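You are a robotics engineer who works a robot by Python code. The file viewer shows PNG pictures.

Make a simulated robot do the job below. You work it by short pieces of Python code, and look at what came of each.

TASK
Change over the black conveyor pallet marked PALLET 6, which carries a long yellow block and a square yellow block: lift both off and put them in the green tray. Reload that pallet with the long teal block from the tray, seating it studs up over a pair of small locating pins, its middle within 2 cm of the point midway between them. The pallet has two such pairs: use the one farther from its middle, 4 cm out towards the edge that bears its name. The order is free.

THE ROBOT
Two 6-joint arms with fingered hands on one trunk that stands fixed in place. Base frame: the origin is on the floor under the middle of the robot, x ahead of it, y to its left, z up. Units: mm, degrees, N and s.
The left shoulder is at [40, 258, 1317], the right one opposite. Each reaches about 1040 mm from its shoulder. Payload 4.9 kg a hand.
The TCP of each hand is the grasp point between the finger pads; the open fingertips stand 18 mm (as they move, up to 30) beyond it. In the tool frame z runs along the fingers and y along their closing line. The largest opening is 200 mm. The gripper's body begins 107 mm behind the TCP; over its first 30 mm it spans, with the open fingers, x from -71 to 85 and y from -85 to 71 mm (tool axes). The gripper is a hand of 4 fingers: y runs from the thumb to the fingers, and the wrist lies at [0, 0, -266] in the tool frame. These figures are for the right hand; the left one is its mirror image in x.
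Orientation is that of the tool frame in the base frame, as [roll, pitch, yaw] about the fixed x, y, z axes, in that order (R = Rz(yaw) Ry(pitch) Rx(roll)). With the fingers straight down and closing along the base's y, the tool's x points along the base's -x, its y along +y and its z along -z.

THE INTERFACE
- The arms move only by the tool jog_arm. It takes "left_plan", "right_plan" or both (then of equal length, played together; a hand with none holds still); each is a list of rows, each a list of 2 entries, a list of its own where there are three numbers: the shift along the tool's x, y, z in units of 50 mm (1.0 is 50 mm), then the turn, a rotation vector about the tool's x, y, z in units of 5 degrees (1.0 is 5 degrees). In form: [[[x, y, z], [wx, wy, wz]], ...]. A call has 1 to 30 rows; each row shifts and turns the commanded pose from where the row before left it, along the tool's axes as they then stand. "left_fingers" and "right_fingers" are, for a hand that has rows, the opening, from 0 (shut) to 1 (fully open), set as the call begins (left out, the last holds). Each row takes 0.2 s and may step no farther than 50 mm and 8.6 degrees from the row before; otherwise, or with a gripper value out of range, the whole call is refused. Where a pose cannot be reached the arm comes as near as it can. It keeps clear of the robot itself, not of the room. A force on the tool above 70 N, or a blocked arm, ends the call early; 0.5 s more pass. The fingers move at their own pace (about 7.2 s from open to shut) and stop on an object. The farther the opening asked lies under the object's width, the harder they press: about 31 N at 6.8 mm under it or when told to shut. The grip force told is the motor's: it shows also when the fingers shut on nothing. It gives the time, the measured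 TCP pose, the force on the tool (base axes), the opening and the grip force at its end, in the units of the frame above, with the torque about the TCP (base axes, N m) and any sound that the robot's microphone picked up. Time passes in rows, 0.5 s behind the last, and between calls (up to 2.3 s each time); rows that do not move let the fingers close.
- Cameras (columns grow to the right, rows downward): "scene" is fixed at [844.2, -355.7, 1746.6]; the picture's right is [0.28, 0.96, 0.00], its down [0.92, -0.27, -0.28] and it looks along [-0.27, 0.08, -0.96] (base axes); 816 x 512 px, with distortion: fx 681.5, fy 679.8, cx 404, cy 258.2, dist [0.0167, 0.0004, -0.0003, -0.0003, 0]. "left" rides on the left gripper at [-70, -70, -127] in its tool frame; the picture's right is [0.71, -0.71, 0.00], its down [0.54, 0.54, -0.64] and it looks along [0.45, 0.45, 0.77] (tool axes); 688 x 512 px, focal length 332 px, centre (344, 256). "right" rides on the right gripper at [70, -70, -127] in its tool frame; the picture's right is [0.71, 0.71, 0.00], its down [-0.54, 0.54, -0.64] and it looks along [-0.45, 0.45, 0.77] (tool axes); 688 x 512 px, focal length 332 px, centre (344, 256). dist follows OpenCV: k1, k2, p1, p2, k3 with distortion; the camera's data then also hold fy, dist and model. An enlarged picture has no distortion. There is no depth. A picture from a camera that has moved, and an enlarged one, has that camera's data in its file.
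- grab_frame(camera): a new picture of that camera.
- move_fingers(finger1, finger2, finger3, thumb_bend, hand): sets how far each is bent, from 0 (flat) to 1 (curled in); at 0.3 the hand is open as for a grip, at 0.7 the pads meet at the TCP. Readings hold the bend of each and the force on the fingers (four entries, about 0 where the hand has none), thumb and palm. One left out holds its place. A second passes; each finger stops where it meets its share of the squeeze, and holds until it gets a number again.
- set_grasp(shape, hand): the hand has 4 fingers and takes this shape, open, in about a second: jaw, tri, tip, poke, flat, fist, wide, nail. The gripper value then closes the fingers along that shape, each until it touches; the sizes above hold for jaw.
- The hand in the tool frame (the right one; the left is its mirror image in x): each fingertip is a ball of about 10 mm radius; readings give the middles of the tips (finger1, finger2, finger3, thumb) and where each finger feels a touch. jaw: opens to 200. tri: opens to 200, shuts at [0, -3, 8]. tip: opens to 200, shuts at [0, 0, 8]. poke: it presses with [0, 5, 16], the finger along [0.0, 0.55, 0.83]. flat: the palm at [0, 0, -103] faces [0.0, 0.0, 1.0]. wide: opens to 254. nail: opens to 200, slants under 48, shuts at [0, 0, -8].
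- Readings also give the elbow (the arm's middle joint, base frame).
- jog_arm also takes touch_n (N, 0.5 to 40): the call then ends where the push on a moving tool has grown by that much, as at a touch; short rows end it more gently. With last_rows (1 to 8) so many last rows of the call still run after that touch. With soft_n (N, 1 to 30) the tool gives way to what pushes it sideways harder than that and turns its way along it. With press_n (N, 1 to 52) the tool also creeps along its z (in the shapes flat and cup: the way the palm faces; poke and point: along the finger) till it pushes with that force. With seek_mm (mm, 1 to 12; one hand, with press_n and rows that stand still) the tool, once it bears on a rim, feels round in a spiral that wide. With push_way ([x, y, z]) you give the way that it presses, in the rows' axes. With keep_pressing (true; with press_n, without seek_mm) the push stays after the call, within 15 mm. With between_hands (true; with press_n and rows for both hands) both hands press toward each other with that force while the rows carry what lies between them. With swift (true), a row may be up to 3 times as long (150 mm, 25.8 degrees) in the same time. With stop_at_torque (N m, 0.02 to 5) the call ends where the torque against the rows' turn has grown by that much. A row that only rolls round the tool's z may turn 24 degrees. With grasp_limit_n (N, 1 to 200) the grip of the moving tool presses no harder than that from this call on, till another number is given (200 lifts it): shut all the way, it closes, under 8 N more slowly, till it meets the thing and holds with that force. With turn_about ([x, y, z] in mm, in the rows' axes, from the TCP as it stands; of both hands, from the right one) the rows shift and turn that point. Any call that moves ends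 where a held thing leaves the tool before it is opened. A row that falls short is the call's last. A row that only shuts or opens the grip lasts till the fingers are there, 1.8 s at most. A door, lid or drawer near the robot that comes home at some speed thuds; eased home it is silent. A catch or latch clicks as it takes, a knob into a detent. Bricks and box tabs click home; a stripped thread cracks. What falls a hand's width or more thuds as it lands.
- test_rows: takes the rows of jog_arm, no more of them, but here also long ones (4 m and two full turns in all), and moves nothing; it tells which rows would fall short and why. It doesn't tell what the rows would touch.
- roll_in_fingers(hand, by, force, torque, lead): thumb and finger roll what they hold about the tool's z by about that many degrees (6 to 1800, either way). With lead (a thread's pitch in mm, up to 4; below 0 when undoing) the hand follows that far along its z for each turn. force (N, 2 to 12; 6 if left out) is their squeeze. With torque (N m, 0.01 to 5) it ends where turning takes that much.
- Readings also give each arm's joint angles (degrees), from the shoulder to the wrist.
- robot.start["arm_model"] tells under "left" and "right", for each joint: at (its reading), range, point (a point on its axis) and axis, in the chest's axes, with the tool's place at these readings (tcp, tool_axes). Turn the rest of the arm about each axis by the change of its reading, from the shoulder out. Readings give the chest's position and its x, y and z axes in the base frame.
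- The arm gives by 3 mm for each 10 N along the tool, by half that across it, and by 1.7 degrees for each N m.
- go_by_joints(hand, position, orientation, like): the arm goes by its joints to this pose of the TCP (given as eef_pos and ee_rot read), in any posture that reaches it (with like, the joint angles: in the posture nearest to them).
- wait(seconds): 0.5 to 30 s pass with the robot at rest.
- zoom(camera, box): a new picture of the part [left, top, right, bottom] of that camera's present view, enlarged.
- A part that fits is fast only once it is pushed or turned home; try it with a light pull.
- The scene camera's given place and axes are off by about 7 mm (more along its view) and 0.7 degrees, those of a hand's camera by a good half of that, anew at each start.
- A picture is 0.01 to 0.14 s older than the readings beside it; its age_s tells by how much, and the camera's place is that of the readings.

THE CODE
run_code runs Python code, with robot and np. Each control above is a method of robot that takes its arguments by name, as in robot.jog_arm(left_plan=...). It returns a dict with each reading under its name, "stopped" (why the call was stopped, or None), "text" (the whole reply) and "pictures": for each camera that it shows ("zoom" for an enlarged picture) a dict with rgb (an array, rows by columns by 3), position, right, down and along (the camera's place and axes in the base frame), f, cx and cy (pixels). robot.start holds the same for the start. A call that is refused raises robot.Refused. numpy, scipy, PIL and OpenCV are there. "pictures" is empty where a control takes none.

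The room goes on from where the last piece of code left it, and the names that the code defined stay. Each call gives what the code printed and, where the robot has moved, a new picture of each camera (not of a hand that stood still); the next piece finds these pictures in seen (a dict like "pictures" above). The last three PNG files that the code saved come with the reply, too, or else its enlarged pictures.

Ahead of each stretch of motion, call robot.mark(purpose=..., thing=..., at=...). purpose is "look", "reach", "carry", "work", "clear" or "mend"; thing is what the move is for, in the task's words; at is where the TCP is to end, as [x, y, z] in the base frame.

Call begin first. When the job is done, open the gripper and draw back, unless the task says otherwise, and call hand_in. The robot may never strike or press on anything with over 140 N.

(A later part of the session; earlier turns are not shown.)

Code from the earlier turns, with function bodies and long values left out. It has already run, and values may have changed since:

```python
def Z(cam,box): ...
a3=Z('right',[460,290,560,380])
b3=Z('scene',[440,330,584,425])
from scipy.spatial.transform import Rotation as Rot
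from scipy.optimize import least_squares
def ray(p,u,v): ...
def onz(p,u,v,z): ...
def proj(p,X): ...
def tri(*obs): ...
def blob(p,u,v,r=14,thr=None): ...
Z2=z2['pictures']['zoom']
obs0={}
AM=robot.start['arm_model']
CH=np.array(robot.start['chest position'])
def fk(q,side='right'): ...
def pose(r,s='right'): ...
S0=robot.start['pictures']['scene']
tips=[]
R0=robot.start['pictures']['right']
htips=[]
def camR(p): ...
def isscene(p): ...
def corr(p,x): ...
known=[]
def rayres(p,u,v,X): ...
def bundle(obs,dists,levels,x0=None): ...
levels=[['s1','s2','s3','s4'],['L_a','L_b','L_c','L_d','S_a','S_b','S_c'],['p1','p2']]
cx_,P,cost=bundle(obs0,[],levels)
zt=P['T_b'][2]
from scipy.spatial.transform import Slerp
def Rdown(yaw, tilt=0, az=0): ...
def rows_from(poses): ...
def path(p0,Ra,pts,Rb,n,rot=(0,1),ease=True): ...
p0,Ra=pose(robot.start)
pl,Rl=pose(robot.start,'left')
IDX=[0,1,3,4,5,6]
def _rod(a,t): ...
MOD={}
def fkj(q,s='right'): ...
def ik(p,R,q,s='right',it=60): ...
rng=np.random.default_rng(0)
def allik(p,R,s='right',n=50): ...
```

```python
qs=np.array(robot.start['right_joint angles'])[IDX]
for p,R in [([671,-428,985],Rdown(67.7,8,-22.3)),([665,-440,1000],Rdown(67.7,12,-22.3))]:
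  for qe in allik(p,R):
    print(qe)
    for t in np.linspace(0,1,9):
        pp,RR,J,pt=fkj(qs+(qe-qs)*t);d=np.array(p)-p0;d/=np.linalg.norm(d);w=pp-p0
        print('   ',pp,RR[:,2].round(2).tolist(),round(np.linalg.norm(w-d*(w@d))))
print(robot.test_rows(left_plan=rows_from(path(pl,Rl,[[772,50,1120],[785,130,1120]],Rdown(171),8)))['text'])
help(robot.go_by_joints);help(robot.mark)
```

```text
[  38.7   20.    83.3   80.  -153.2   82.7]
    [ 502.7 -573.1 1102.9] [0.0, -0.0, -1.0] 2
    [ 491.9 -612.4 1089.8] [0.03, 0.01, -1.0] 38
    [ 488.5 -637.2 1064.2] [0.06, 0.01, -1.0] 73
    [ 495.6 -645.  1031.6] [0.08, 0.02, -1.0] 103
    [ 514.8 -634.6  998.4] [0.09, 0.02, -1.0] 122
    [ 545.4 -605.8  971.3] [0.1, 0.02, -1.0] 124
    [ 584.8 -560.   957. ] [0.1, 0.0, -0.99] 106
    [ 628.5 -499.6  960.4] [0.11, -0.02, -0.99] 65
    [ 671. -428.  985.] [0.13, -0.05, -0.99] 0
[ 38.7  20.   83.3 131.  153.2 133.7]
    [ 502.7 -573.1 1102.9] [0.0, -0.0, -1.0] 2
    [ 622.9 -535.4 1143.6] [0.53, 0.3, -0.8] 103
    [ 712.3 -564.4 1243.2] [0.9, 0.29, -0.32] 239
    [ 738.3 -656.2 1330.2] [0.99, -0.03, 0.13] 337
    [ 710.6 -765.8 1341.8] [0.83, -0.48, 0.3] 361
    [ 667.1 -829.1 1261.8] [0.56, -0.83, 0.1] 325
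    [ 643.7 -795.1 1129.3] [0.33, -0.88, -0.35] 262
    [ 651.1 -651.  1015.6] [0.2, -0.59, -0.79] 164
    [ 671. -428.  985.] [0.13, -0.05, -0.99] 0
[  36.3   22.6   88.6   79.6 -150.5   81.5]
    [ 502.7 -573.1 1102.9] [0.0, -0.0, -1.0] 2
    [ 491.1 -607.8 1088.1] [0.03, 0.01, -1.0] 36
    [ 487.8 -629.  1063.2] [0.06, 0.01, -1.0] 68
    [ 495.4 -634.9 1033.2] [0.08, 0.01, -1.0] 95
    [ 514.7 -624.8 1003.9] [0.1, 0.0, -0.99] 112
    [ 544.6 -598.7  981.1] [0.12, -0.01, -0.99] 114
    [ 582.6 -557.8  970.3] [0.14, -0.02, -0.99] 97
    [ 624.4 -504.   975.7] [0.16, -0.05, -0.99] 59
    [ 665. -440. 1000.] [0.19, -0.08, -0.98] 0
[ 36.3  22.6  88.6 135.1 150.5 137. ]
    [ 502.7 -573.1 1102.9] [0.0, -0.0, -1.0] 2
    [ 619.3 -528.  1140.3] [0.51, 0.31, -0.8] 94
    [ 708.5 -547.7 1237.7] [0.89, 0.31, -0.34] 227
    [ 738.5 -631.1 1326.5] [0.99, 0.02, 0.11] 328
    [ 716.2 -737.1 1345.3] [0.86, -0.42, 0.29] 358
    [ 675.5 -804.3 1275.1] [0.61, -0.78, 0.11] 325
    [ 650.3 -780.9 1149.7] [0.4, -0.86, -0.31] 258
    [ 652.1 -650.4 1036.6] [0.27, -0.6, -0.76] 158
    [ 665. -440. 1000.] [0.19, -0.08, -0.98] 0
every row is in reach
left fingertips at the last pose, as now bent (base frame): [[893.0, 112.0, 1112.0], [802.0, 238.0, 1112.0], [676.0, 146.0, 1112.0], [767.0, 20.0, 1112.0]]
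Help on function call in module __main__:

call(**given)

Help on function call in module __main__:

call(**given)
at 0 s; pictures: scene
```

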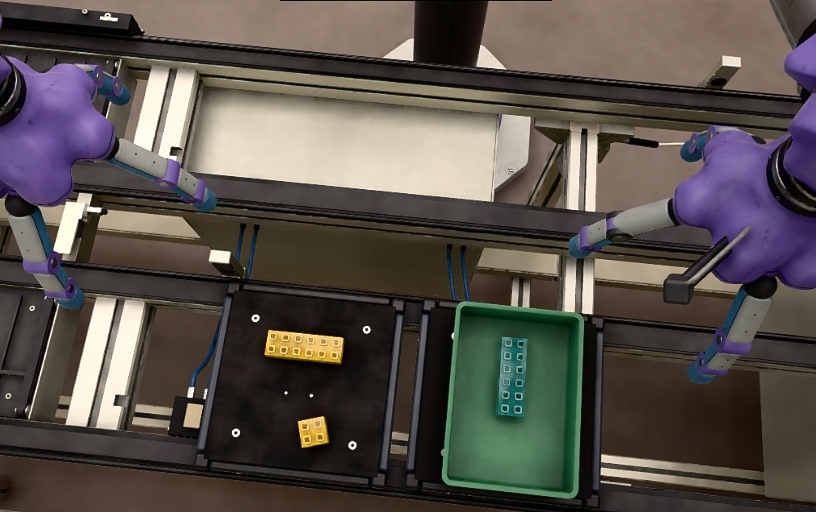

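```python
def show(r,s='right'):
    print({k:r[k] for k in r if k.startswith(s) or k in('stopped','time_s')})
def eul(R): return Rot.from_matrix(R).as_euler('xyz',degrees=True).tolist()
robot.mark(purpose='reach',thing='long yellow block',at=[663,-446,890])
r=robot.set_grasp(shape='tip',hand='right');print(r['text'])
pT=[662,-446,1000];RT=Rdown(67.7,10,-22.3)
q=allik(pT,RT)[0];print(q)
r=robot.go_by_joints(hand='right',position=pT,orientation=eul(RT),like=[q[0],q[1],0,q[2],q[3],q[4],q[5]])
print(r['text'])
```

```text
time_s: 0.9
left_eef_pos: [737.4, -25.4, 1120.0]
left_ee_rot: [-179.9, 0.0, 158.8]
left_ft_force: [0.1, -0.1, 0.6]
left_wrist_torque: [0.02, -0.03, -0.01]
left_finger_gap: 199.9
left_grasp_force: 0.1
left_shape: jaw
left_bend: [0.3, 0.3, 0.3, 0.3]
left_finger forces: [0.0, 0.0, 0.0, 0.1, 0.1, 0.0]
left_fingertips: [[-109.9, 0.0, 7.7], [-0.1, 109.9, 8.5], [109.6, 0.1, 8.5], [-0.1, -109.9, 7.1]]
left_joint angles: [76.3, -23.3, 0.0, 34.5, 115.6, 146.1, -149.3]
left_elbow: [381.4, 114.0, 1267.6]
right_eef_pos: [503.1, -571.0, 1103.9]
right_ee_rot: [-180.0, 0.0, 158.7]
right_ft_force: [-0.5, -1.0, -0.3]
right_wrist_torque: [0.0, 0.03, -0.01]
right_finger_gap: 200.0
right_grasp_force: 0.1
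right_shape: tip
right_bend: [0.0, 0.3, 0.0, 0.3]
right_finger forces: [0.1, 0.0, 0.0, 0.0, 0.0, 0.0]
right_fingertips: [[143.8, -0.2, -11.4], [0.4, 109.5, 8.1], [-144.5, 0.6, -11.1], [-0.4, -110.1, 7.7]]
right_joint angles: [-15.3, 119.0, 0.0, 96.8, 141.7, -84.8, -38.0]
right_elbow: [121.1, -582.9, 1481.7]
chest position: [0.2, -1.3, 1314.8]
chest axes: [[1.0, 0.0, 0.0], [0.0, 1.0, 0.0], [0.0, 0.0, 1.0]]
[  37.3   23.3   86.8   83.4 -153.6   83.7]
time_s: 6.6
left_eef_pos: [737.4, -25.4, 1120.0]
left_ee_rot: [-179.9, 0.0, 158.8]
left_ft_force: [-0.1, 0.1, -0.8]
left_wrist_torque: [0.0, 0.05, -0.04]
left_finger_gap: 200.0
left_grasp_force: 0.0
left_shape: jaw
left_bend: [0.3, 0.3, 0.3, 0.3]
left_finger forces: [0.1, 0.1, 0.0, 0.0, 0.0, 0.1]
left_fingertips: [[-109.9, 0.0, 7.7], [-0.1, 109.9, 8.5], [109.6, 0.1, 8.5], [-0.1, -109.9, 7.1]]
left_joint angles: [76.3, -23.3, 0.0, 34.5, 115.6, 146.1, -149.3]
left_elbow: [381.4, 114.0, 1267.6]
right_eef_pos: [638.5, -481.6, 987.6]
right_ee_rot: [169.5, -2.4, 72.9]
right_ft_force: [0.1, -0.1, 0.3]
right_wrist_torque: [0.01, 0.0, 0.0]
right_finger_gap: 199.6
right_grasp_force: 0.1
right_shape: tip
right_bend: [0.0, 0.3, 0.0, 0.3]
right_finger forces: [0.0, 0.1, 0.0, 0.1, 0.0, 0.0]
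right_fingertips: [[146.2, -0.3, -12.7], [0.4, 109.5, 8.1], [-146.4, -0.2, -12.9], [-0.4, -110.1, 7.7]]
right_joint angles: [-46.2, 147.8, 0.0, 89.1, 157.3, -39.4, 27.7]
right_elbow: [290.1, -455.2, 1512.7]
chest position: [0.2, -1.3, 1314.8]
chest axes: [[1.0, 0.0, 0.0], [0.0, 1.0, 0.0], [0.0, 0.0, 1.0]]
at 7 s; pictures: scene, right
```

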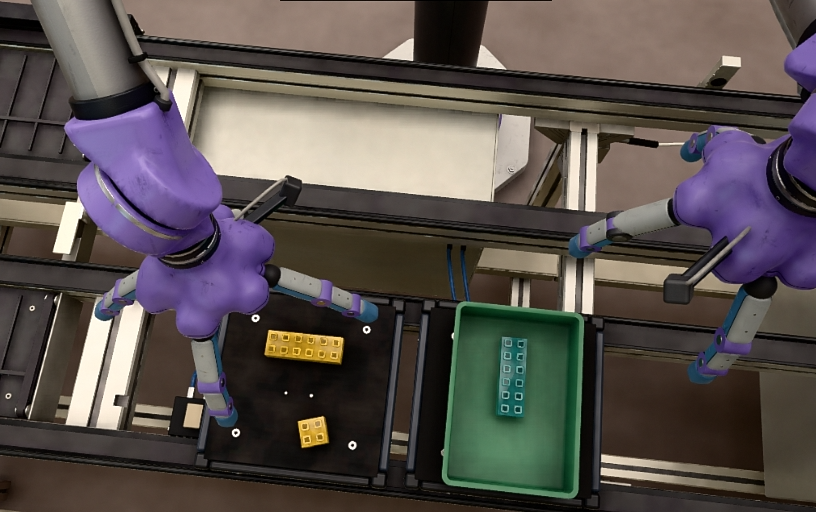

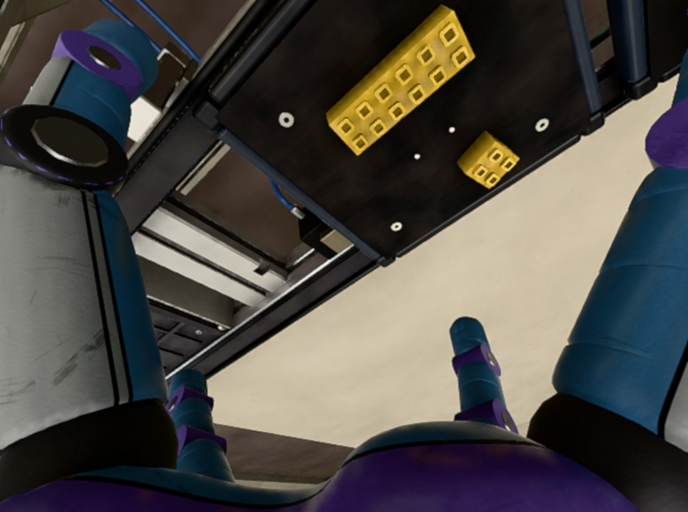

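```python
print(r['stopped'],[k for k in r if not k.startswith(('left','right'))])
p1,R1=pose(r)
V=seen['right'];print(R1.T@(V['position']-p1))
q1=np.array(r['right_joint angles'])[IDX];print(fkj(q1)[0],p1)
print(robot.test_rows(right_plan=rows_from([(p1,R1),(np.array([663,-446,890.]),Rdown(67.7,5,-22.3))]))['text'])
d1=Z('right',[270,0,570,240])
for t in np.linspace(0,1,13):
    qq=q1+(q-q1)*t;pp,RR,J,pt=fkj(qq);d=np.array(pT)-p1;d/=np.linalg.norm(d);w=pp-p1
    print('   ',qq,pp,RR[:,2].round(2).tolist(),round(np.linalg.norm(w)),np.linalg.det(J/300).round(2))
print()
for t in np.linspace(0,1,13):
    qq=qs+(q-qs)*t;pp,RR,J,pt=fkj(qq)
    print('   ',qq,pp,RR[:,2].round(2).tolist(),np.linalg.det(J/300).round(2))
```

```text
None ['stopped', 'text', 'time_s', 'chest position', 'chest axes', 'pictures']
[  70.7  -69.2 -127.6]
[ 638.6 -482.6  984.7] [ 638.5 -481.6  987.6]
every row is in reach
right fingertips at the last pose, as now bent (base frame): [[754.0, -286.0, 907.0], [784.0, -467.0, 902.0], [619.0, -545.0, 920.0], [590.0, -367.0, 884.0]]
    [-46.2 147.8  89.1 157.3 -39.4  27.7] [ 638.6 -482.6  984.7] [0.18, -0.01, -0.98] 3 0.9
    [-39.2 137.4  88.9 151.1 -48.9  32.4] [ 609.9 -538.9 1016.7] [0.17, 0.0, -0.99] 70 0.94
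    [-32.3 127.   88.7 145.  -58.4  37. ] [ 576.5 -585.4 1033.9] [0.15, 0.02, -0.99] 129 0.87
    [-25.3 116.7  88.5 138.8 -68.   41.7] [ 543.4 -620.8 1036.7] [0.13, 0.04, -0.99] 176 0.71
    [-18.4 106.3  88.3 132.7 -77.5  46.4] [ 515.5 -644.3 1027.3] [0.12, 0.06, -0.99] 208 0.47
    [-11.4  95.9  88.1 126.5 -87.   51. ] [ 496.6 -655.5 1008.7] [0.1, 0.08, -0.99] 225 0.18
    [ -4.4  85.5  87.9 120.3 -96.5  55.7] [ 489.3 -654.7  985.4] [0.09, 0.09, -0.99] 228 -0.13
    [   2.5   75.1   87.7  114.2 -106.    60.4] [ 495.  -642.2  962.1] [0.08, 0.09, -0.99] 217 -0.42
    [   9.5   64.8   87.5  108.  -115.6   65. ] [ 513.3 -618.9  943.8] [0.08, 0.09, -0.99] 191 -0.66
    [  16.5   54.4   87.3  101.8 -125.1   69.7] [ 542.7 -586.2  935.1] [0.08, 0.07, -0.99] 151 -0.82
    [  23.4   44.    87.2   95.7 -134.6   74.4] [ 580.  -545.4  939.9] [0.09, 0.04, -0.99] 99 -0.88
    [  30.4   33.6   87.    89.5 -144.1   79.1] [ 621.4 -498.1  961. ] [0.12, -0.01, -0.99] 36 -0.84
    [  37.3   23.3   86.8   83.4 -153.6   83.7] [ 662. -446. 1000.] [0.16, -0.07, -0.98] 44 -0.71

    [-15.3 119.   96.8 141.7 -84.8 -38. ] [ 502.7 -573.1 1102.9] [0.0, -0.0, -1.0] 0.72
    [-10.9 111.   96.  136.8 -90.5 -27.9] [ 493.9 -598.1 1095.7] [0.02, 0.01, -1.0] 0.54
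    [ -6.5 103.   95.1 132.  -96.3 -17.7] [ 488.1 -617.4 1083.2] [0.03, 0.01, -1.0] 0.34
    [  -2.1   95.1   94.3  127.1 -102.    -7.6] [ 486.3 -630.5 1066.5] [0.05, 0.01, -1.0] 0.13
    [   2.2   87.1   93.5  122.3 -107.7    2.6] [ 489.3 -636.9 1047.2] [0.06, 0.01, -1.0] -0.08
    [   6.6   79.1   92.6  117.4 -113.5   12.7] [ 497.4 -636.2 1027. ] [0.08, 0.01, -1.0] -0.28
    [  11.    71.1   91.8  112.5 -119.2   22.9] [ 510.8 -628.2 1007.6] [0.09, 0.01, -1.0] -0.46
    [  15.4   63.1   90.9  107.7 -125.    33. ] [ 529.2 -613.2  991. ] [0.1, 0.01, -1.0] -0.61
    [  19.8   55.2   90.1  102.8 -130.7   43.1] [ 551.8 -591.2  978.7] [0.11, 0.0, -0.99] -0.72
    [  24.2   47.2   89.3   97.9 -136.4   53.3] [ 577.8 -562.8  972.4] [0.12, -0.01, -0.99] -0.79
    [  28.6   39.2   88.4   93.1 -142.2   63.4] [ 605.8 -528.7  973.2] [0.13, -0.02, -0.99] -0.81
    [  33.    31.2   87.6   88.2 -147.9   73.6] [ 634.4 -489.4  982.2] [0.14, -0.04, -0.99] -0.78
    [  37.3   23.3   86.8   83.4 -153.6   83.7] [ 662. -446. 1000.] [0.16, -0.07, -0.98] -0.71
at 7 s; pictures: scene, 033_zoom.png
```

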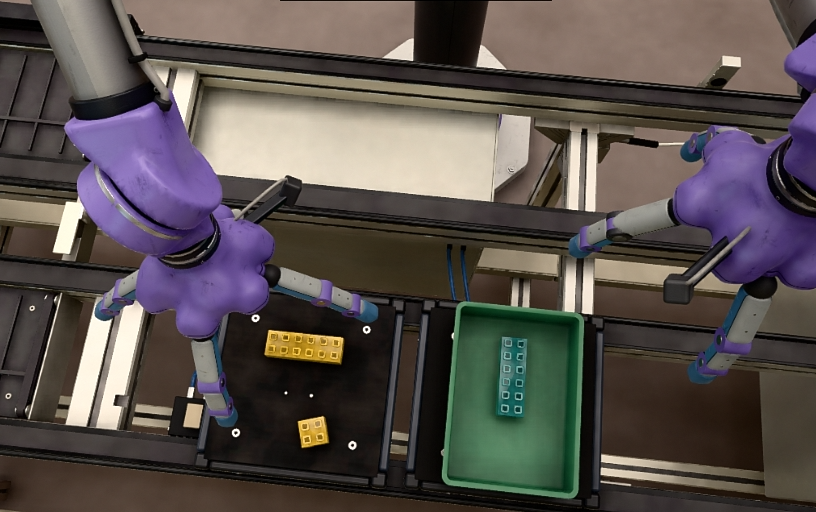

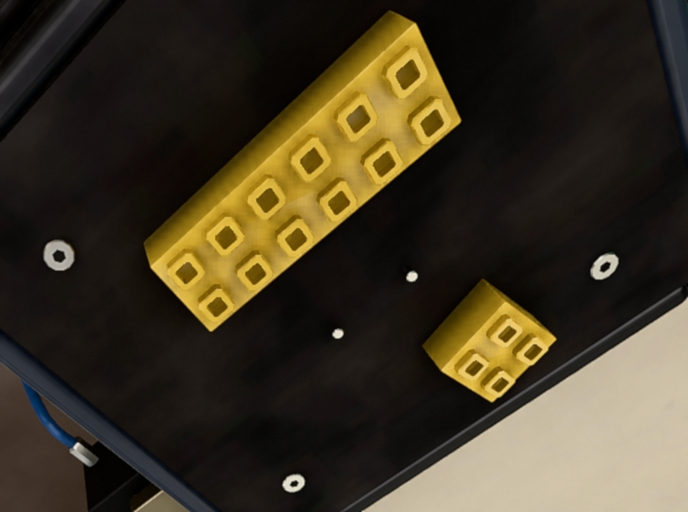

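```python
print(robot.test_rows(right_plan=[[[0,0,0],[0,0,0]]])['text'])
pT=np.array(pT,float)
seq=[(pT,RT),([663,-446,889],Rdown(67.7,5,-22.3)),([700,-400,975],Rdown(67.7,9,-22)),([834,-248,975],Rdown(67.7,11,-10)),([834,-248,903],Rdown(67.7,11,-10))]
seq=[(np.array(a,float),b) for a,b in seq]
t=robot.test_rows(right_plan=rows_from(seq));print(t['text'],t.keys())
print(robot.test_rows(right_plan=rows_from([(pT,RT),(p1,R1)]))['text'])
print(robot.test_rows(right_plan=rows_from([(pT,RT),(p0,Ra)]))['text'])
g=robot.grab_frame(camera='right');print(g['text'],g['pictures']['right']['position'],V['position'])
```

```text
every row is in reach
right fingertips at the last pose, as now bent (base frame): [[715.0, -310.0, 1013.0], [763.0, -487.0, 1011.0], [605.0, -580.0, 1013.0], [563.0, -405.0, 973.0]]
every row is in reach
right fingertips at the last pose, as now bent (base frame): [[886.0, -112.0, 922.0], [934.0, -289.0, 915.0], [777.0, -383.0, 910.0], [736.0, -207.0, 875.0]] dict_keys(['stopped', 'text', 'every row is in reach', 'right fingertips at the last pose, as now bent (base frame)', 'pictures'])
every row is in reach
right fingertips at the last pose, as now bent (base frame): [[679.0, -342.0, 1006.0], [742.0, -514.0, 1000.0], [593.0, -621.0, 994.0], [537.0, -449.0, 960.0]]
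right hand would fall short: row 1 (row 1: joint 5 at its end (1 is at the shoulder); short by 159.0 mm and 64.0 degrees; another posture of the arm reaches the last pose)
right fingertips at the last pose, as now bent (base frame): [[367.0, -518.0, 1117.0], [543.0, -469.0, 1096.0], [639.0, -624.0, 1117.0], [463.0, -673.0, 1096.0]]
taken [ 570.6 -391.7 1103.3] [ 570.6 -391.7 1103.3]
at 7 s; pictures: scene
```

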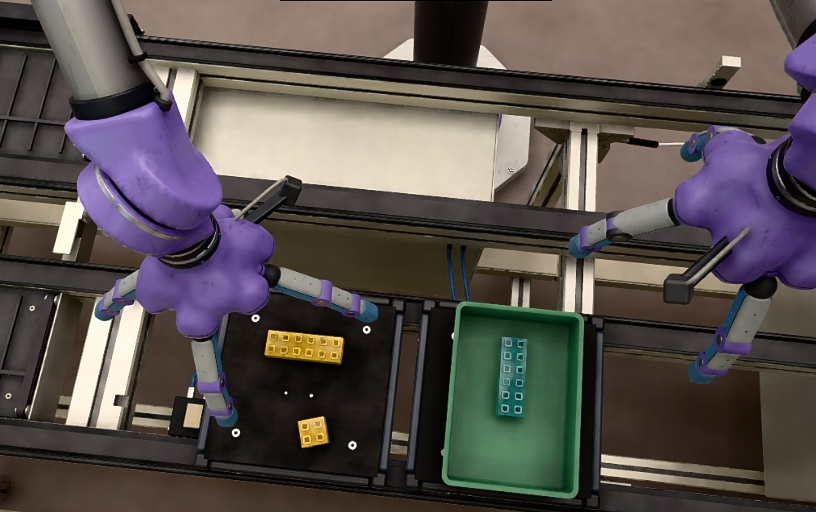

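```python
robot.mark(purpose='clear',thing='green tray',at=[785,130,1120])
r=robot.jog_arm(left_plan=rows_from(path(pl,Rl,[[772,50,1120],[785,130,1120]],Rdown(171),8)))
print(r['text'])
print(robot.test_rows(right_plan=[[[0,0,0],[0,0,0]]])['text'])
print(robot.test_rows(right_plan=rows_from(seq))['text'])
```

```text
time_s: 8.6
left_eef_pos: [784.4, 128.7, 1119.5]
left_ee_rot: [-179.9, 0.2, 170.9]
left_ft_force: [-0.6, 0.0, -1.0]
left_wrist_torque: [0.0, 0.01, 0.01]
left_finger_gap: 200.0
left_grasp_force: 0.0
left_shape: jaw
left_bend: [0.3, 0.3, 0.3, 0.3]
left_finger forces: [0.0, 0.0, 0.1, 0.0, 0.1, 0.1]
left_fingertips: [[-109.9, 0.0, 7.7], [-0.1, 109.9, 8.5], [109.6, 0.1, 8.5], [-0.1, -109.9, 7.1]]
left_joint angles: [78.0, -10.2, 0.0, 32.9, 120.9, 143.9, -146.8]
left_elbow: [404.6, 189.5, 1272.1]
right_eef_pos: [638.5, -481.6, 987.6]
right_ee_rot: [169.5, -2.4, 72.9]
right_ft_force: [1.1, -0.5, 0.5]
right_wrist_torque: [0.01, 0.01, 0.0]
right_finger_gap: 199.6
right_grasp_force: 0.0
right_shape: tip
right_bend: [0.0, 0.3, 0.0, 0.3]
right_finger forces: [0.0, 0.0, 0.0, 0.0, 0.0, 0.0]
right_fingertips: [[146.2, -0.3, -12.7], [0.4, 109.5, 8.1], [-146.4, -0.2, -12.9], [-0.4, -110.1, 7.7]]
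right_joint angles: [-46.2, 147.8, 0.0, 89.1, 157.3, -39.4, 27.7]
right_elbow: [290.1, -455.2, 1512.7]
left joints allow a turn about the tool's z of: [20.0, -320.0]
chest position: [0.2, -1.3, 1314.8]
chest axes: [[1.0, 0.0, 0.0], [0.0, 1.0, 0.0], [0.0, 0.0, 1.0]]
every row is in reach
right fingertips at the last pose, as now bent (base frame): [[715.0, -310.0, 1013.0], [763.0, -487.0, 1011.0], [605.0, -580.0, 1013.0], [563.0, -405.0, 973.0]]
every row is in reach
right fingertips at the last pose, as now bent (base frame): [[886.0, -112.0, 922.0], [934.0, -289.0, 915.0], [777.0, -383.0, 910.0], [736.0, -207.0, 875.0]]
at 9 s; pictures: scene, left
```

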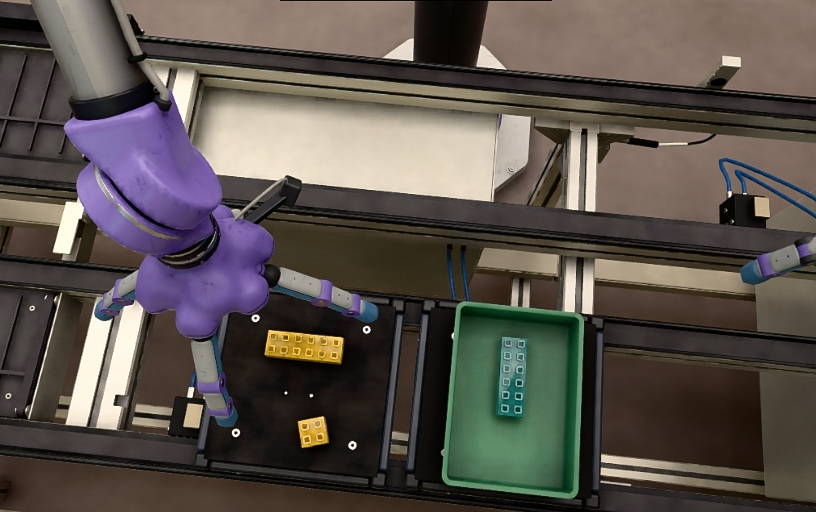

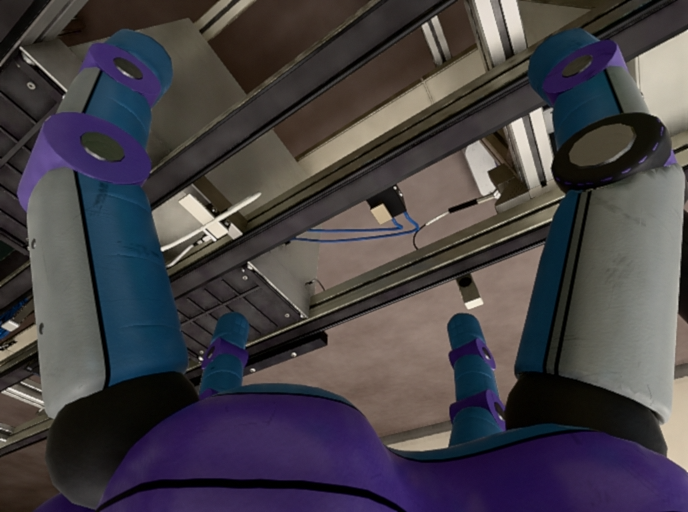

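```python
from scipy.optimize import minimize_scalar,brentq
def wrist(q): return fkj(q)[3][4]
def q2fold(q4): return minimize_scalar(lambda a:wrist([0,a,q4,0,0,0])[1],bounds=(60,120),method='bounded').x
SH=fkj(qs)[3][1]
tab=[]
for e in np.arange(60,140,2.):
    w=wrist([0,q2fold(e),e,0,0,0]);tab.append((np.linalg.norm(w-SH),np.arccos(-(w-SH)[1]/np.linalg.norm(w-SH)),e,q2fold(e)))
tab=np.array(tab)[::-1]
WL=np.linalg.norm(wrist(qs)-fkj(qs)[0])
def depth(p,R):
    w=np.array(p)-R[:,2]*WL-SH;d=np.linalg.norm(w)
    return (np.arccos(-w[1]/d)-np.interp(d,tab[:,0],tab[:,1]))*d
def foldpose(a1,e,R,ds=0):
    w=wrist([a1,q2fold(e)+ds,e,0,0,0]);return w+R[:,2]*WL
for e in (95,105,115):
  for a1_ in (5,-5,-15):
    R=Rdown(70,10,-15);pf=foldpose(a1_,e,R,-1)
    qq,ok=ik(pf,R,[a1_,q2fold(e)-1,e,120,-90,50]);J=fkj(qq)[2];n=np.linalg.svd(J)[2][-1];n/=-n[1]
    Jp=np.linalg.pinv(J,rcond=0.02)
    print(e,a1_,round(q2fold(e),1),pf,qq,'n',n.round(2).tolist(),'dq2 per 100mm z',np.degrees(Jp[1,2]*100).round(1),'per deg xyz',(Jp[1,3:]*300).round(2).tolist(), round(np.linalg.norm(pf-p1)))
print(onz(corr(S0,cx_),70,228,880))
```

```text
95 5 90.0 [ 515.7 -642.3 1084.3] [   3.    91.3   95.   119.2 -100.5   56.1] n [0.86, -1.0, 0.02, -0.36, -1.25, 0.53] dq2 per 100mm z 8.8 per deg xyz [-0.23, 0.29, -0.2] 224
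95 -5 90.0 [ 514.5 -642.3 1009. ] [ -6.9  91.3  95.  112.7 -87.5  51.4] n [0.86, -1.0, 0.02, -0.45, -1.19, 0.42] dq2 per 100mm z 9.0 per deg xyz [-0.3, 0.3, -0.18] 204
95 -15 90.0 [ 500.3 -642.3  935.1] [-16.2  90.4  95.  106.5 -76.1  47.9] n [0.86, -1.0, 0.01, -0.48, -1.16, 0.32] dq2 per 100mm z 9.3 per deg xyz [-0.34, 0.32, -0.17] 218
105 5 90.0 [ 509.2 -573.1 1085. ] [   3.4   91.3  105.   118.6 -101.6   66.6] n [0.71, -1.0, 0.01, -0.2, -1.26, 0.53] dq2 per 100mm z 9.2 per deg xyz [-0.26, 0.28, -0.21] 186
105 -5 90.0 [ 508.2 -573.1 1010.8] [ -6.6  91.3 105.  110.5 -88.9  62.2] n [0.71, -1.0, 0.01, -0.29, -1.19, 0.37] dq2 per 100mm z 9.5 per deg xyz [-0.31, 0.28, -0.19] 161
105 -15 90.0 [ 494.5 -573.1  937.9] [-16.6  91.2 105.  102.8 -76.9  59.3] n [0.71, -1.0, 0.01, -0.31, -1.14, 0.24] dq2 per 100mm z 9.9 per deg xyz [-0.35, 0.31, -0.16] 178
115 5 90.0 [ 490.8 -505.9 1084.6] [   3.7   91.3  115.   118.3 -102.7   77.2] n [0.58, -1.0, 0.01, -0.07, -1.27, 0.52] dq2 per 100mm z 9.6 per deg xyz [-0.28, 0.27, -0.22] 178
115 -5 90.0 [ 490.  -505.9 1013.6] [ -6.3  91.3 115.  108.8 -90.8  73.2] n [0.58, -1.0, 0.01, -0.15, -1.2, 0.34] dq2 per 100mm z 10.0 per deg xyz [-0.32, 0.27, -0.19] 153
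115 -15 90.0 [ 477.  -505.9  943.8] [-16.3  91.3 115.   99.6 -79.5  70.9] n [0.57, -1.0, 0.01, -0.16, -1.14, 0.18] dq2 per 100mm z 10.5 per deg xyz [-0.34, 0.3, -0.14] 169
[ 429.9 -689.3  880. ]
at 9 s; pictures: none, as the robot has not moved
```

```python
RF=Rdown(70,10,-15)
def fp(a1,dep,R,e=110):
    w=wrist([a1,90,e,0,0,0])-SH;d=np.linalg.norm(w);th=np.arccos(-w[1]/d)+dep/d
    h=np.array([w[0],0,w[2]]);h/=np.linalg.norm(h)
    return SH+d*(np.sin(th)*h-np.cos(th)*np.array([0,1,0]))+R[:,2]*WL,R
def simctl(poses,q,lam,its,sub=2,off=0,clip=None,wo=1):
    q=np.array(q,float);W=np.r_[1,1,1,wo,wo,wo];tr=[]
    for (pa,RA),(pb,RB) in zip(poses[:-1],poses[1:]):
        for k in range(1,sub+1):
            p=pa+(pb-pa)*k/sub;R=RA@Rot.from_rotvec(Rot.from_matrix(RA.T@RB).as_rotvec()*k/sub).as_matrix()
            nrm=np.array([.55,.83,0])
            if clip: p=p+nrm*max(0,-depth(p,R))
            p=p+nrm*off
            for _ in range(its):
                pp,RR,J,pt=fkj(q);e=W*np.r_[p-pp,300*Rot.from_matrix(R@RR.T).as_rotvec()];J=J*W[:,None]
                if np.linalg.norm(e)<0.1:break
                d=np.degrees(J.T@np.linalg.solve(J@J.T+lam**2*np.eye(6),e));q+=d*min(1,10/np.abs(d).max())
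        tr.append(q.copy())
    return np.array(tr)
first=[fkj(qs+(q-qs)*t)[:2] for t in np.linspace(0,1,26)]
def cand(deps,angs):
    F=[fp(a,d,RF) for a,d in zip(angs,deps)]
    return path(p1,R1,[[560,-520,1080],F[0][0]],RF,8)+F[1:]
cands={'first':(first,qs),
 'A':(cand([0,-2,-1,0,1,3,8,20],[6,5,3,1,-1,-3,-5,-6]),q1),
 'B':(cand([-3,-3,0,3,10,25],[6,6,1,-4,-6,-6]),q1)}
for nm,(ps,qq) in cands.items():
    for off,clip in ((0,False),(1,True),(-1,True)):
        print(nm,off,clip,[ (lam,its,round(simctl(ps,qq,lam,its,off=off,clip=clip)[-1][1])) for lam in (3,10,30,60) for its in (2,8)])
```

```text
first 0 False [(3, 2, 157), (3, 8, 157), (10, 2, 157), (10, 8, 157), (30, 2, 157), (30, 8, 157), (60, 2, 157), (60, 8, 157)]
first 1 True [(3, 2, 157), (3, 8, 157), (10, 2, 157), (10, 8, 157), (30, 2, 157), (30, 8, 157), (60, 2, 157), (60, 8, 157)]
first -1 True [(3, 2, 157), (3, 8, 157), (10, 2, 23), (10, 8, 23), (30, 2, 157), (30, 8, 157), (60, 2, 157), (60, 8, 157)]
A 0 False [(3, 2, 69), (3, 8, 69), (10, 2, 69), (10, 8, 69), (30, 2, 72), (30, 8, 70), (60, 2, 92), (60, 8, 71)]
A 1 True [(3, 2, 111), (3, 8, 111), (10, 2, 111), (10, 8, 111), (30, 2, 108), (30, 8, 111), (60, 2, 96), (60, 8, 109)]
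A -1 True [(3, 2, 70), (3, 8, 70), (10, 2, 70), (10, 8, 70), (30, 2, 73), (30, 8, 70), (60, 2, 91), (60, 8, 72)]
B 0 False [(3, 2, 67), (3, 8, 67), (10, 2, 67), (10, 8, 67), (30, 2, 68), (30, 8, 67), (60, 2, 91), (60, 8, 68)]
B 1 True [(3, 2, 114), (3, 8, 114), (10, 2, 114), (10, 8, 114), (30, 2, 78), (30, 8, 67), (60, 2, 97), (60, 8, 69)]
B -1 True [(3, 2, 67), (3, 8, 67), (10, 2, 67), (10, 8, 67), (30, 2, 69), (30, 8, 68), (60, 2, 92), (60, 8, 68)]
at 9 s; pictures: none, as the robot has not moved
```

```python
F0=fp(5,-3,RF)
ps=path(pT,RT,[[620,-500,990],[560,-520,1070],F0[0]],RF,10)
print(F0[0],[round(depth(*a)) for a in ps]);print(simctl(ps,q,3,10)[:,[1,3,4]].T)
t=robot.test_rows(right_plan=rows_from(ps));print(t['text'])
print(robot.test_rows(right_plan=rows_from(ps+[fp(5,-30,RF)]))['text'])
if 'every row' in t['text']:
    robot.mark(purpose='mend',thing='long yellow block',at=F0[0].tolist())
    r=robot.jog_arm(right_plan=rows_from(ps),right_fingers=0.28);show(r);CMD=ps[-1]
```

```text
[ 499.4 -541.7 1089.4] [304, 294, 260, 215, 173, 134, 98, 64, 31, 5, -3]
[[  24.3   27.5   32.1   37.    42.2   48.2   55.4   65.5   79.5   85.1]
 [  84.4   88.2   94.7  101.6  108.1  113.1  116.2  117.6  118.   118.1]
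 [-153.4 -153.5 -154.7 -155.9 -156.  -153.6 -147.6 -136.2 -118.2 -110.9]]
every row is in reach
right fingertips at the last pose, as now bent (base frame): [[547.0, -404.0, 1105.0], [601.0, -579.0, 1100.0], [447.0, -678.0, 1100.0], [399.0, -505.0, 1063.0]]
right hand would fall short: row 11 (row 11: the arm can't take that pose from this posture; short by 26.0 mm and 0.0 degrees; no clear posture reaches the last pose from here; it does with the tool turned by [5.0, 14.0, 0.0] degrees about the base axes)
right fingertips at the last pose, as now bent (base frame): [[532.0, -426.0, 1103.0], [586.0, -601.0, 1099.0], [432.0, -700.0, 1099.0], [384.0, -527.0, 1061.0]]
{'stopped': None, 'time_s': 11.5, 'right_eef_pos': [502.4, -542.4, 1090.6], 'right_ee_rot': [170.1, -1.0, 70.3], 'right_ft_force': [-1.0, 0.5, -0.3], 'right_wrist_torque': [-0.01, -0.01, 0.0], 'right_finger_gap': 55.0, 'right_grasp_force': 0.1, 'right_shape': 'tip', 'right_bend': [0.0, 0.59, 0.0, 0.59], 'right_finger forces': [0.0, 0.0, 0.0, 0.0, 0.0, 0.0], 'right_fingertips': [[146.5, -0.7, -14.4], [0.2, 37.3, 7.6], [-146.6, -0.1, -14.5], [-0.3, -37.7, 7.8]], 'right_joint angles': [2.5, 93.6, 0.0, 109.4, 119.2, -99.7, 70.1], 'right_elbow': [71.2, -630.9, 1341.3], "right joints allow a turn about the tool's z of": [100.0, -240.0]}
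at 12 s; pictures: scene, right
```

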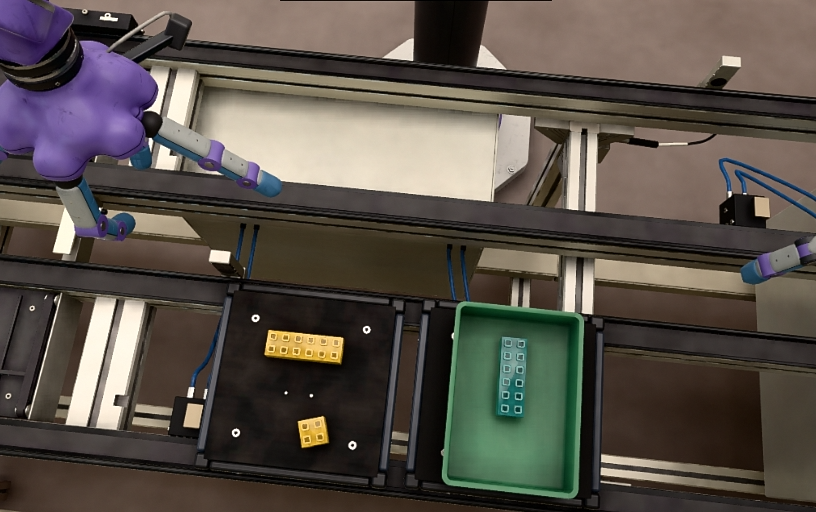

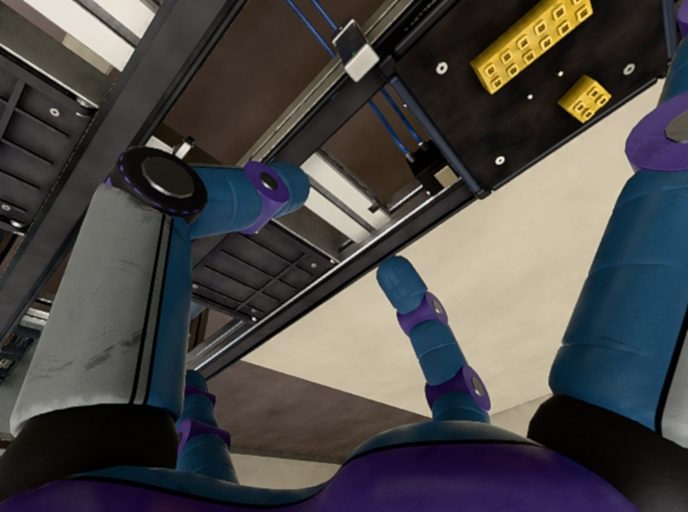

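```python
V2=seen['right'];r2=r;S2=seen['scene']
d2=Z('right',[420,0,660,180]);e2=Z('scene',[0,60,300,260]);f2=Z('right',[90,130,500,440])
ps=[CMD]+[fp(a,d,RF) for a,d in [(4.5,-10),(3,-10),(0,-7),(-3.5,-1),(-6,4)]]
robot.mark(purpose='mend',thing='long yellow block',at=ps[-1][0].tolist())
r=robot.jog_arm(right_plan=rows_from(ps));show(r);CMD=ps[-1];print(CMD[0])
print(robot.test_rows(right_plan=rows_from([CMD]+seq[1:]))['text'])
```

```text
{'stopped': None, 'time_s': 11.9, 'right_eef_pos': [502.0, -541.9, 1089.1], 'right_ee_rot': [170.1, -0.8, 70.2], 'right_ft_force': [0.2, -0.1, -0.6], 'right_wrist_torque': [0.0, 0.01, -0.03], 'right_finger_gap': 55.7, 'right_grasp_force': 0.0, 'right_shape': 'tip', 'right_bend': [0.0, 0.59, 0.0, 0.59], 'right_finger forces': [0.0, 0.0, 0.1, 0.0, 0.0, 0.0], 'right_fingertips': [[146.5, -0.7, -14.4], [0.5, 37.2, 7.6], [-146.6, -0.1, -14.5], [-0.3, -37.7, 7.8]], 'right_joint angles': [2.3, 93.6, 0.0, 109.5, 119.1, -99.6, 70.3], 'right_elbow': [70.6, -630.5, 1342.0], 'right hand out of reach, approached as far as the arm can': "row 1 (row 1: the arm can't take that pose from this posture; short by 8.0 mm and 0.0 degrees)", "right joints allow a turn about the tool's z of": [100.0, -240.0]}
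[ 502.4 -535.8 1009.3]
right hand would fall short: row 2 (row 2: joint 5 at its end (1 is at the shoulder); short by 19.0 mm and 1.0 degrees; another posture of the arm reaches the last pose)
right fingertips at the last pose, as now bent (base frame): [[885.0, -117.0, 1001.0], [869.0, -268.0, 981.0], [775.0, -389.0, 990.0], [800.0, -239.0, 967.0]]
at 12 s; pictures: scene, 049_zoom.png, 050_zoom.png, 051_zoom.png
```

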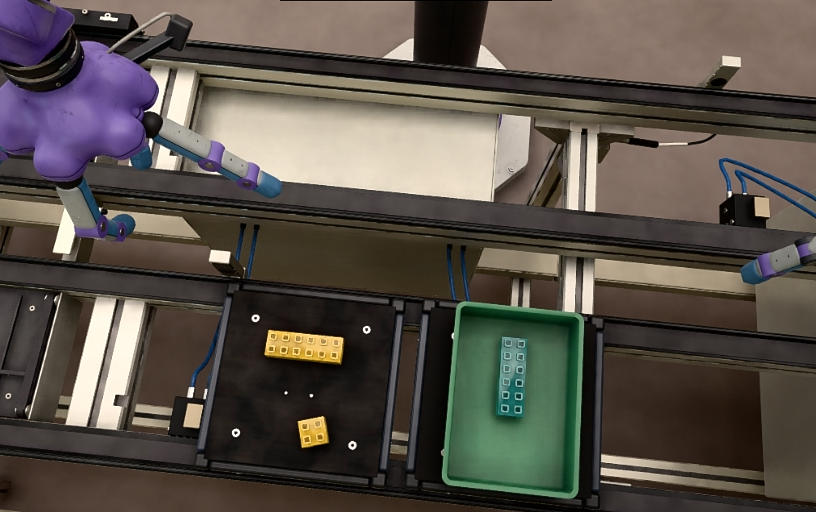

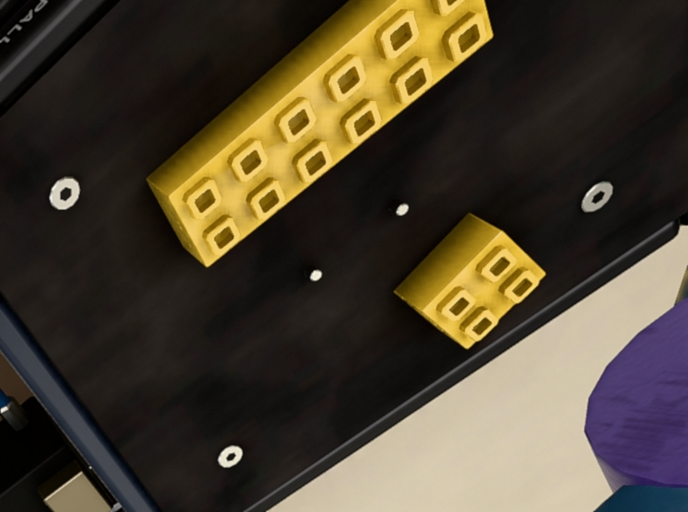

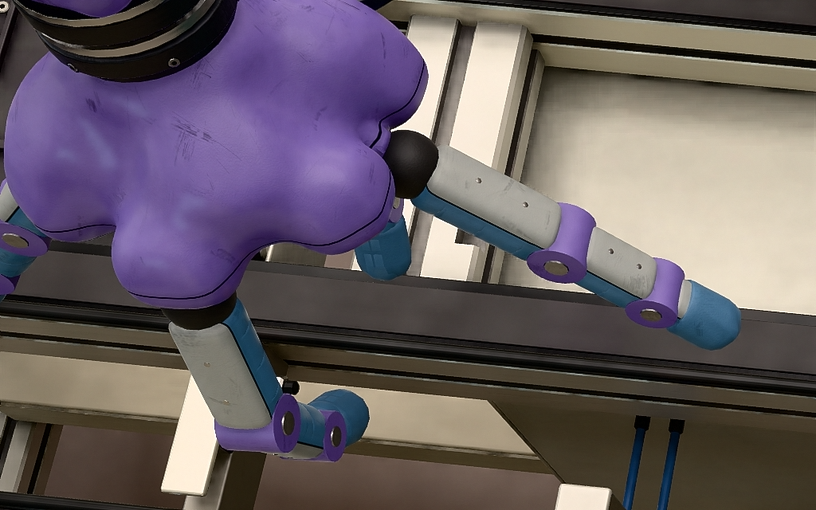

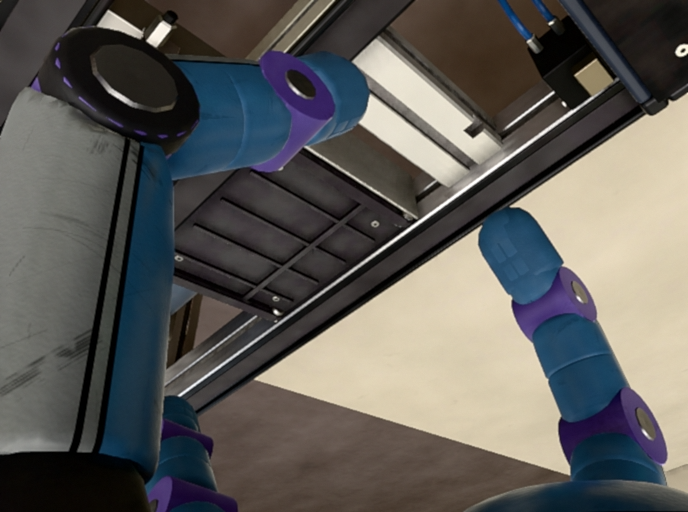

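```python
KEY='right fingertips at the last pose, as now bent (base frame)'
def cmdpose(r):
    # commanded pose from the row test (moves nothing)
    T=np.array(r['right_fingertips']);A=[];B=[]
    g=np.random.default_rng(1)
    for k in range(10):
        d=g.uniform(-2,2,3);w=np.array([0,0,g.uniform(-3,3)])
        t=robot.test_rows(right_plan=[[(d/50).tolist(),(w/5).tolist()]])
        A+=list(d+Rot.from_rotvec(np.radians(w)).apply(T));B+=list(np.array(t[KEY]))
    A=np.array(A);B=np.array(B);R=Rot.align_vectors(B-B.mean(0),A-A.mean(0))[0].as_matrix()
    return B.mean(0)-R@A.mean(0),R
CMD=cmdpose(r);print(CMD[0],eul(CMD[1]),depth(*CMD),F0[0],eul(F0[1]))
qr=np.array(r['right_joint angles'])[IDX];pp,RR,_,_=fkj(qr);print(pp,eul(RR),depth(pp,RR),WL)
print(fkj(qr)[3][4],fkj(qr)[3][5],pp-RR[:,2]*WL)
for d in (-2,-3,-3.5,-4,-5):
    ps=[CMD]+[fp(a,dd,RF) for a,dd in [(3,d),(0,d),(-3.5,d),(-6,4)]]
    print(d,robot.test_rows(right_plan=rows_from(ps))['text'][:140])
```

```text
[ 501.3 -541.5 1088.3] [170.23963054719744, -0.8423968553931537, 69.91755675563866] 0.6839356026086445 [ 499.4 -541.7 1089.4] [170.03728921273594, -0.8671724090795567, 70.07558484878629]
[ 502.2 -542.1 1086.9] [170.10460478596937, -0.8089000898890929, 70.15994985623475] 0.6953011911295278 265.6999999999997
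[ 457.9 -530.1 1348.6] [ 467.1 -532.6 1294.4] [ 458.  -530.1 1348.6]
-2 right hand would fall short: row 1 (row 1: the arm can't take that pose from this posture; short by 7.0 mm and 0.0 degrees; another posture 
-3 right hand would fall short: row 1 (row 1: the arm can't take that pose from this posture; short by 7.0 mm and 0.0 degrees; another posture 
-3.5 right hand would fall short: row 1 (row 1: the arm can't take that pose from this posture; short by 10.0 mm and 0.0 degrees; another posture
-4 right hand would fall short: row 1 (row 1: the arm can't take that pose from this posture; short by 10.0 mm and 0.0 degrees; another posture
-5 right hand would fall short: row 1 (row 1: the arm can't take that pose from this posture; short by 11.0 mm and 0.0 degrees; another posture
at 12 s; pictures: scene
```

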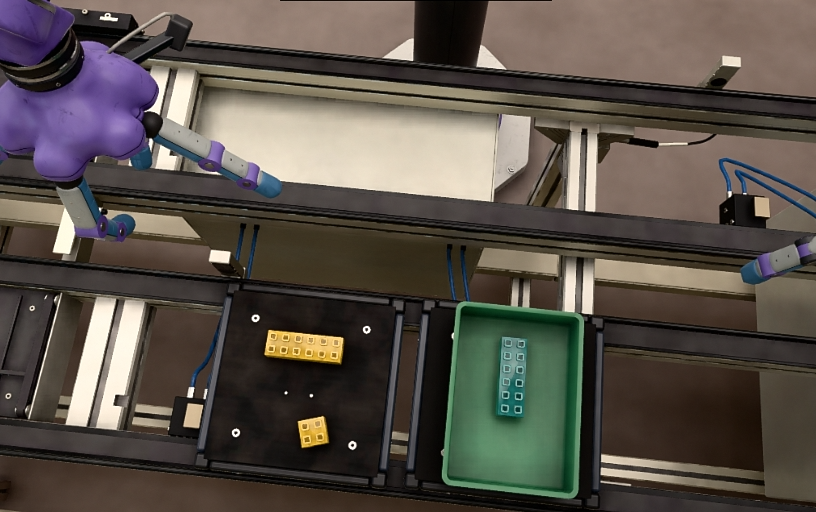

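```python
G=(np.array([640,-460,975.]),Rdown(68,10,-20))
def tt(ps,**k): 
    return robot.test_rows(right_plan=rows_from([CMD]+ps),**k)['text'].split('\n')[0][:200]
print('normal',tt([fp(5,d,RF) for d in (1.5,3,6,12,25)]+[G]))
print('up',tt([fp(a,d,RF) for a,d in ((7,1),(9,1.5),(11,3),(11,12))]+[G]))
print('start',tt([fp(5,d,RF) for d in (1.5,3,6,12,25)]+[(p0,Ra)]))
for d in (1,0.5,0,-0.5,-1,-1.5):
    print(d,tt([fp(a,dd,RF) for a,dd in [(3,d),(0,d),(-3.5,d),(-6,4)]]+[G]))
for d in (0,-1,-2,-3,-4,-6):
    print('inplace',d,tt([fp(4.9,d,RF)]))
    print('onerow',d,tt([fp(-1,d,RF)]))
```

```text
normal every row is in reach
up every row is in reach
start every row is in reach
1 every row is in reach
0.5 every row is in reach
0 every row is in reach
-0.5 every row is in reach
-1 every row is in reach
-1.5 every row is in reach
inplace 0 every row is in reach
onerow 0 every row is in reach
inplace -1 every row is in reach
onerow -1 every row is in reach
inplace -2 every row is in reach
onerow -2 right hand would fall short: row 1 (row 1: the arm can't take that pose from this posture; short by 21.0 mm and 0.0 degrees; no clear posture reaches the last pose from here; it does with the tool tur
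inplace -3 every row is in reach
onerow -3 right hand would fall short: row 1 (row 1: the arm can't take that pose from this posture; short by 32.0 mm and 0.0 degrees; no clear posture reaches the last pose from here; it does with the tool tur
inplace -4 right hand would fall short: row 1 (row 1: the arm can't take that pose from this posture; short by 3.0 mm and 0.0 degrees; no clear posture reaches the last pose from here; it does with the tool turn
onerow -4 right hand would fall short: row 1 (row 1: the arm can't take that pose from this posture; short by 11.0 mm and 0.0 degrees; no clear posture reaches the last pose from here; it does with the tool tur
inplace -6 right hand would fall short: row 1 (row 1: the arm can't take that pose from this posture; short by 4.0 mm and 0.0 degrees; no clear posture reaches the last pose from here; it does with the tool turn
onerow -6 right hand would fall short: row 1 (row 1: the arm can't take that pose from this posture; short by 36.0 mm and 0.0 degrees; no clear posture reaches the last pose from here; it does with the tool tur
at 12 s; pictures: scene
```

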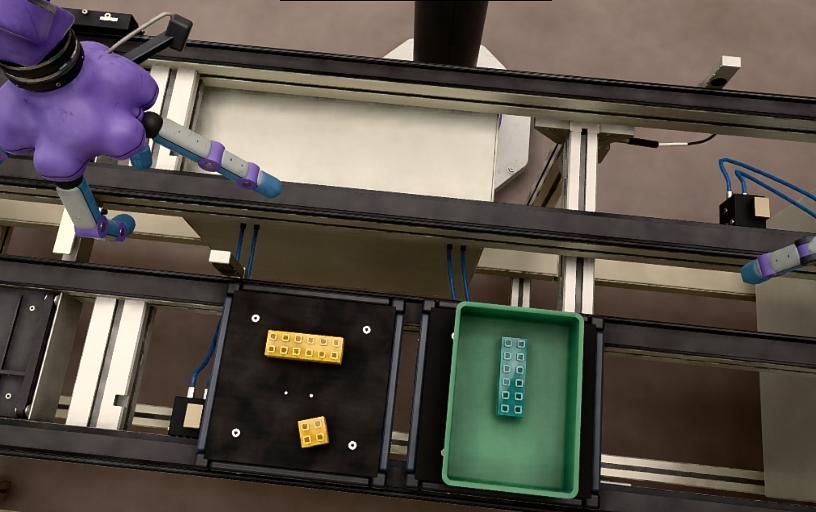

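```python
G=(np.array([700,-370,950.]),Rdown(68,10,-20))
def tt(ps,**k): 
    return robot.test_rows(right_plan=rows_from([CMD]+ps),**k)['text'].split('\n')[0][:125]
print('normal',tt([fp(5,d,RF) for d in (1.5,3,6,12,25)]+[G]))
print('up',tt([fp(a,d,RF) for a,d in ((7,1),(9,1.5),(11,3),(11,12))]+[G]))
for d in (3,2,1,0.5,0,-0.5,-1,-1.5):
    print(d,tt([fp(a,dd,RF) for a,dd in [(3,d),(0,d),(-3.5,d),(-6,4)]]+[G]))
    print('    fine',tt([fp(a,d,RF) for a in np.arange(4,-5,-1)]+[fp(-6,4,RF),G]))
```

```text
normal right hand would fall short: row 6 (row 6: joint 2 at its end (1 is at the shoulder); short by 155.0 mm and 1.0 degrees; anot
up right hand would fall short: row 5 (row 5: joint 2 at its end (1 is at the shoulder); short by 164.0 mm and 1.0 degrees; anot
3 every row is in reach
    fine every row is in reach
2 every row is in reach
    fine every row is in reach
1 every row is in reach
    fine every row is in reach
0.5 every row is in reach
    fine every row is in reach
0 every row is in reach
    fine every row is in reach
-0.5 every row is in reach
    fine every row is in reach
-1 every row is in reach
    fine every row is in reach
-1.5 every row is in reach
    fine right hand would fall short: row 3 (row 3: the arm can't take that pose from this posture; short by 8.0 mm and 0.0 degrees; a
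at 12 s; pictures: scene
```

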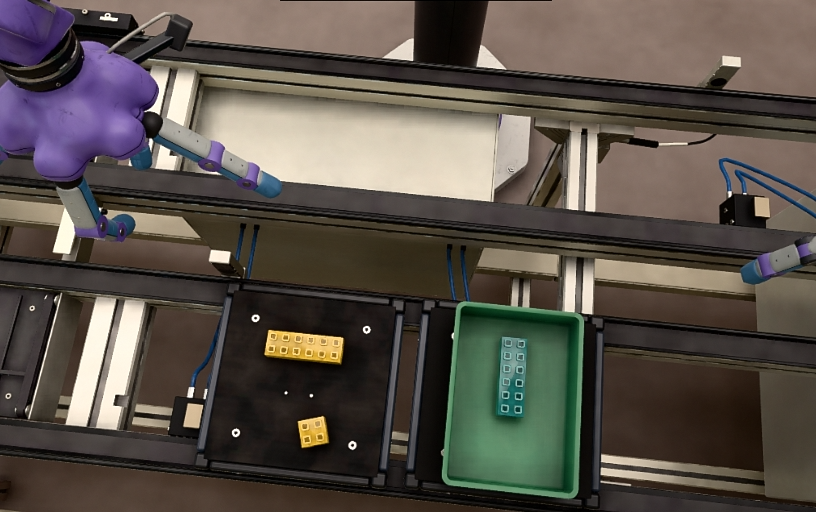

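```python
ps=[CMD]+[fp(a,dd,RF) for a,dd in [(3.5,0.3),(1,0.3),(-2,0.5),(-4.5,1.5),(-6,5),(-6.5,12)]]
print(tt(ps[1:]+[G]))
robot.mark(purpose='mend',thing='long yellow block',at=ps[-1][0].tolist())
r=robot.jog_arm(right_plan=rows_from(ps));show(r);CMD=ps[-1];print(CMD[0])
```

```text
every row is in reach
{'stopped': None, 'time_s': 13.6, 'right_eef_pos': [506.4, -529.0, 1005.4], 'right_ee_rot': [170.1, -0.8, 70.1], 'right_ft_force': [0.6, -0.1, 1.1], 'right_wrist_torque': [-0.04, -0.02, -0.02], 'right_finger_gap': 55.7, 'right_grasp_force': 0.0, 'right_shape': 'tip', 'right_bend': [0.0, 0.59, 0.0, 0.59], 'right_finger forces': [0.1, 0.0, 0.1, 0.1, 0.0, 0.0], 'right_fingertips': [[146.5, -0.7, -14.4], [0.5, 37.2, 7.6], [-146.6, -0.1, -14.5], [-0.1, -36.3, 8.0]], 'right_joint angles': [-17.1, 106.5, 0.0, 109.8, 112.6, -71.2, 63.0], 'right_elbow': [101.5, -616.1, 1408.0], "right joints allow a turn about the tool's z of": [100.0, -240.0]}
[ 506.2 -529.  1005.1]
at 14 s; pictures: scene, right
```

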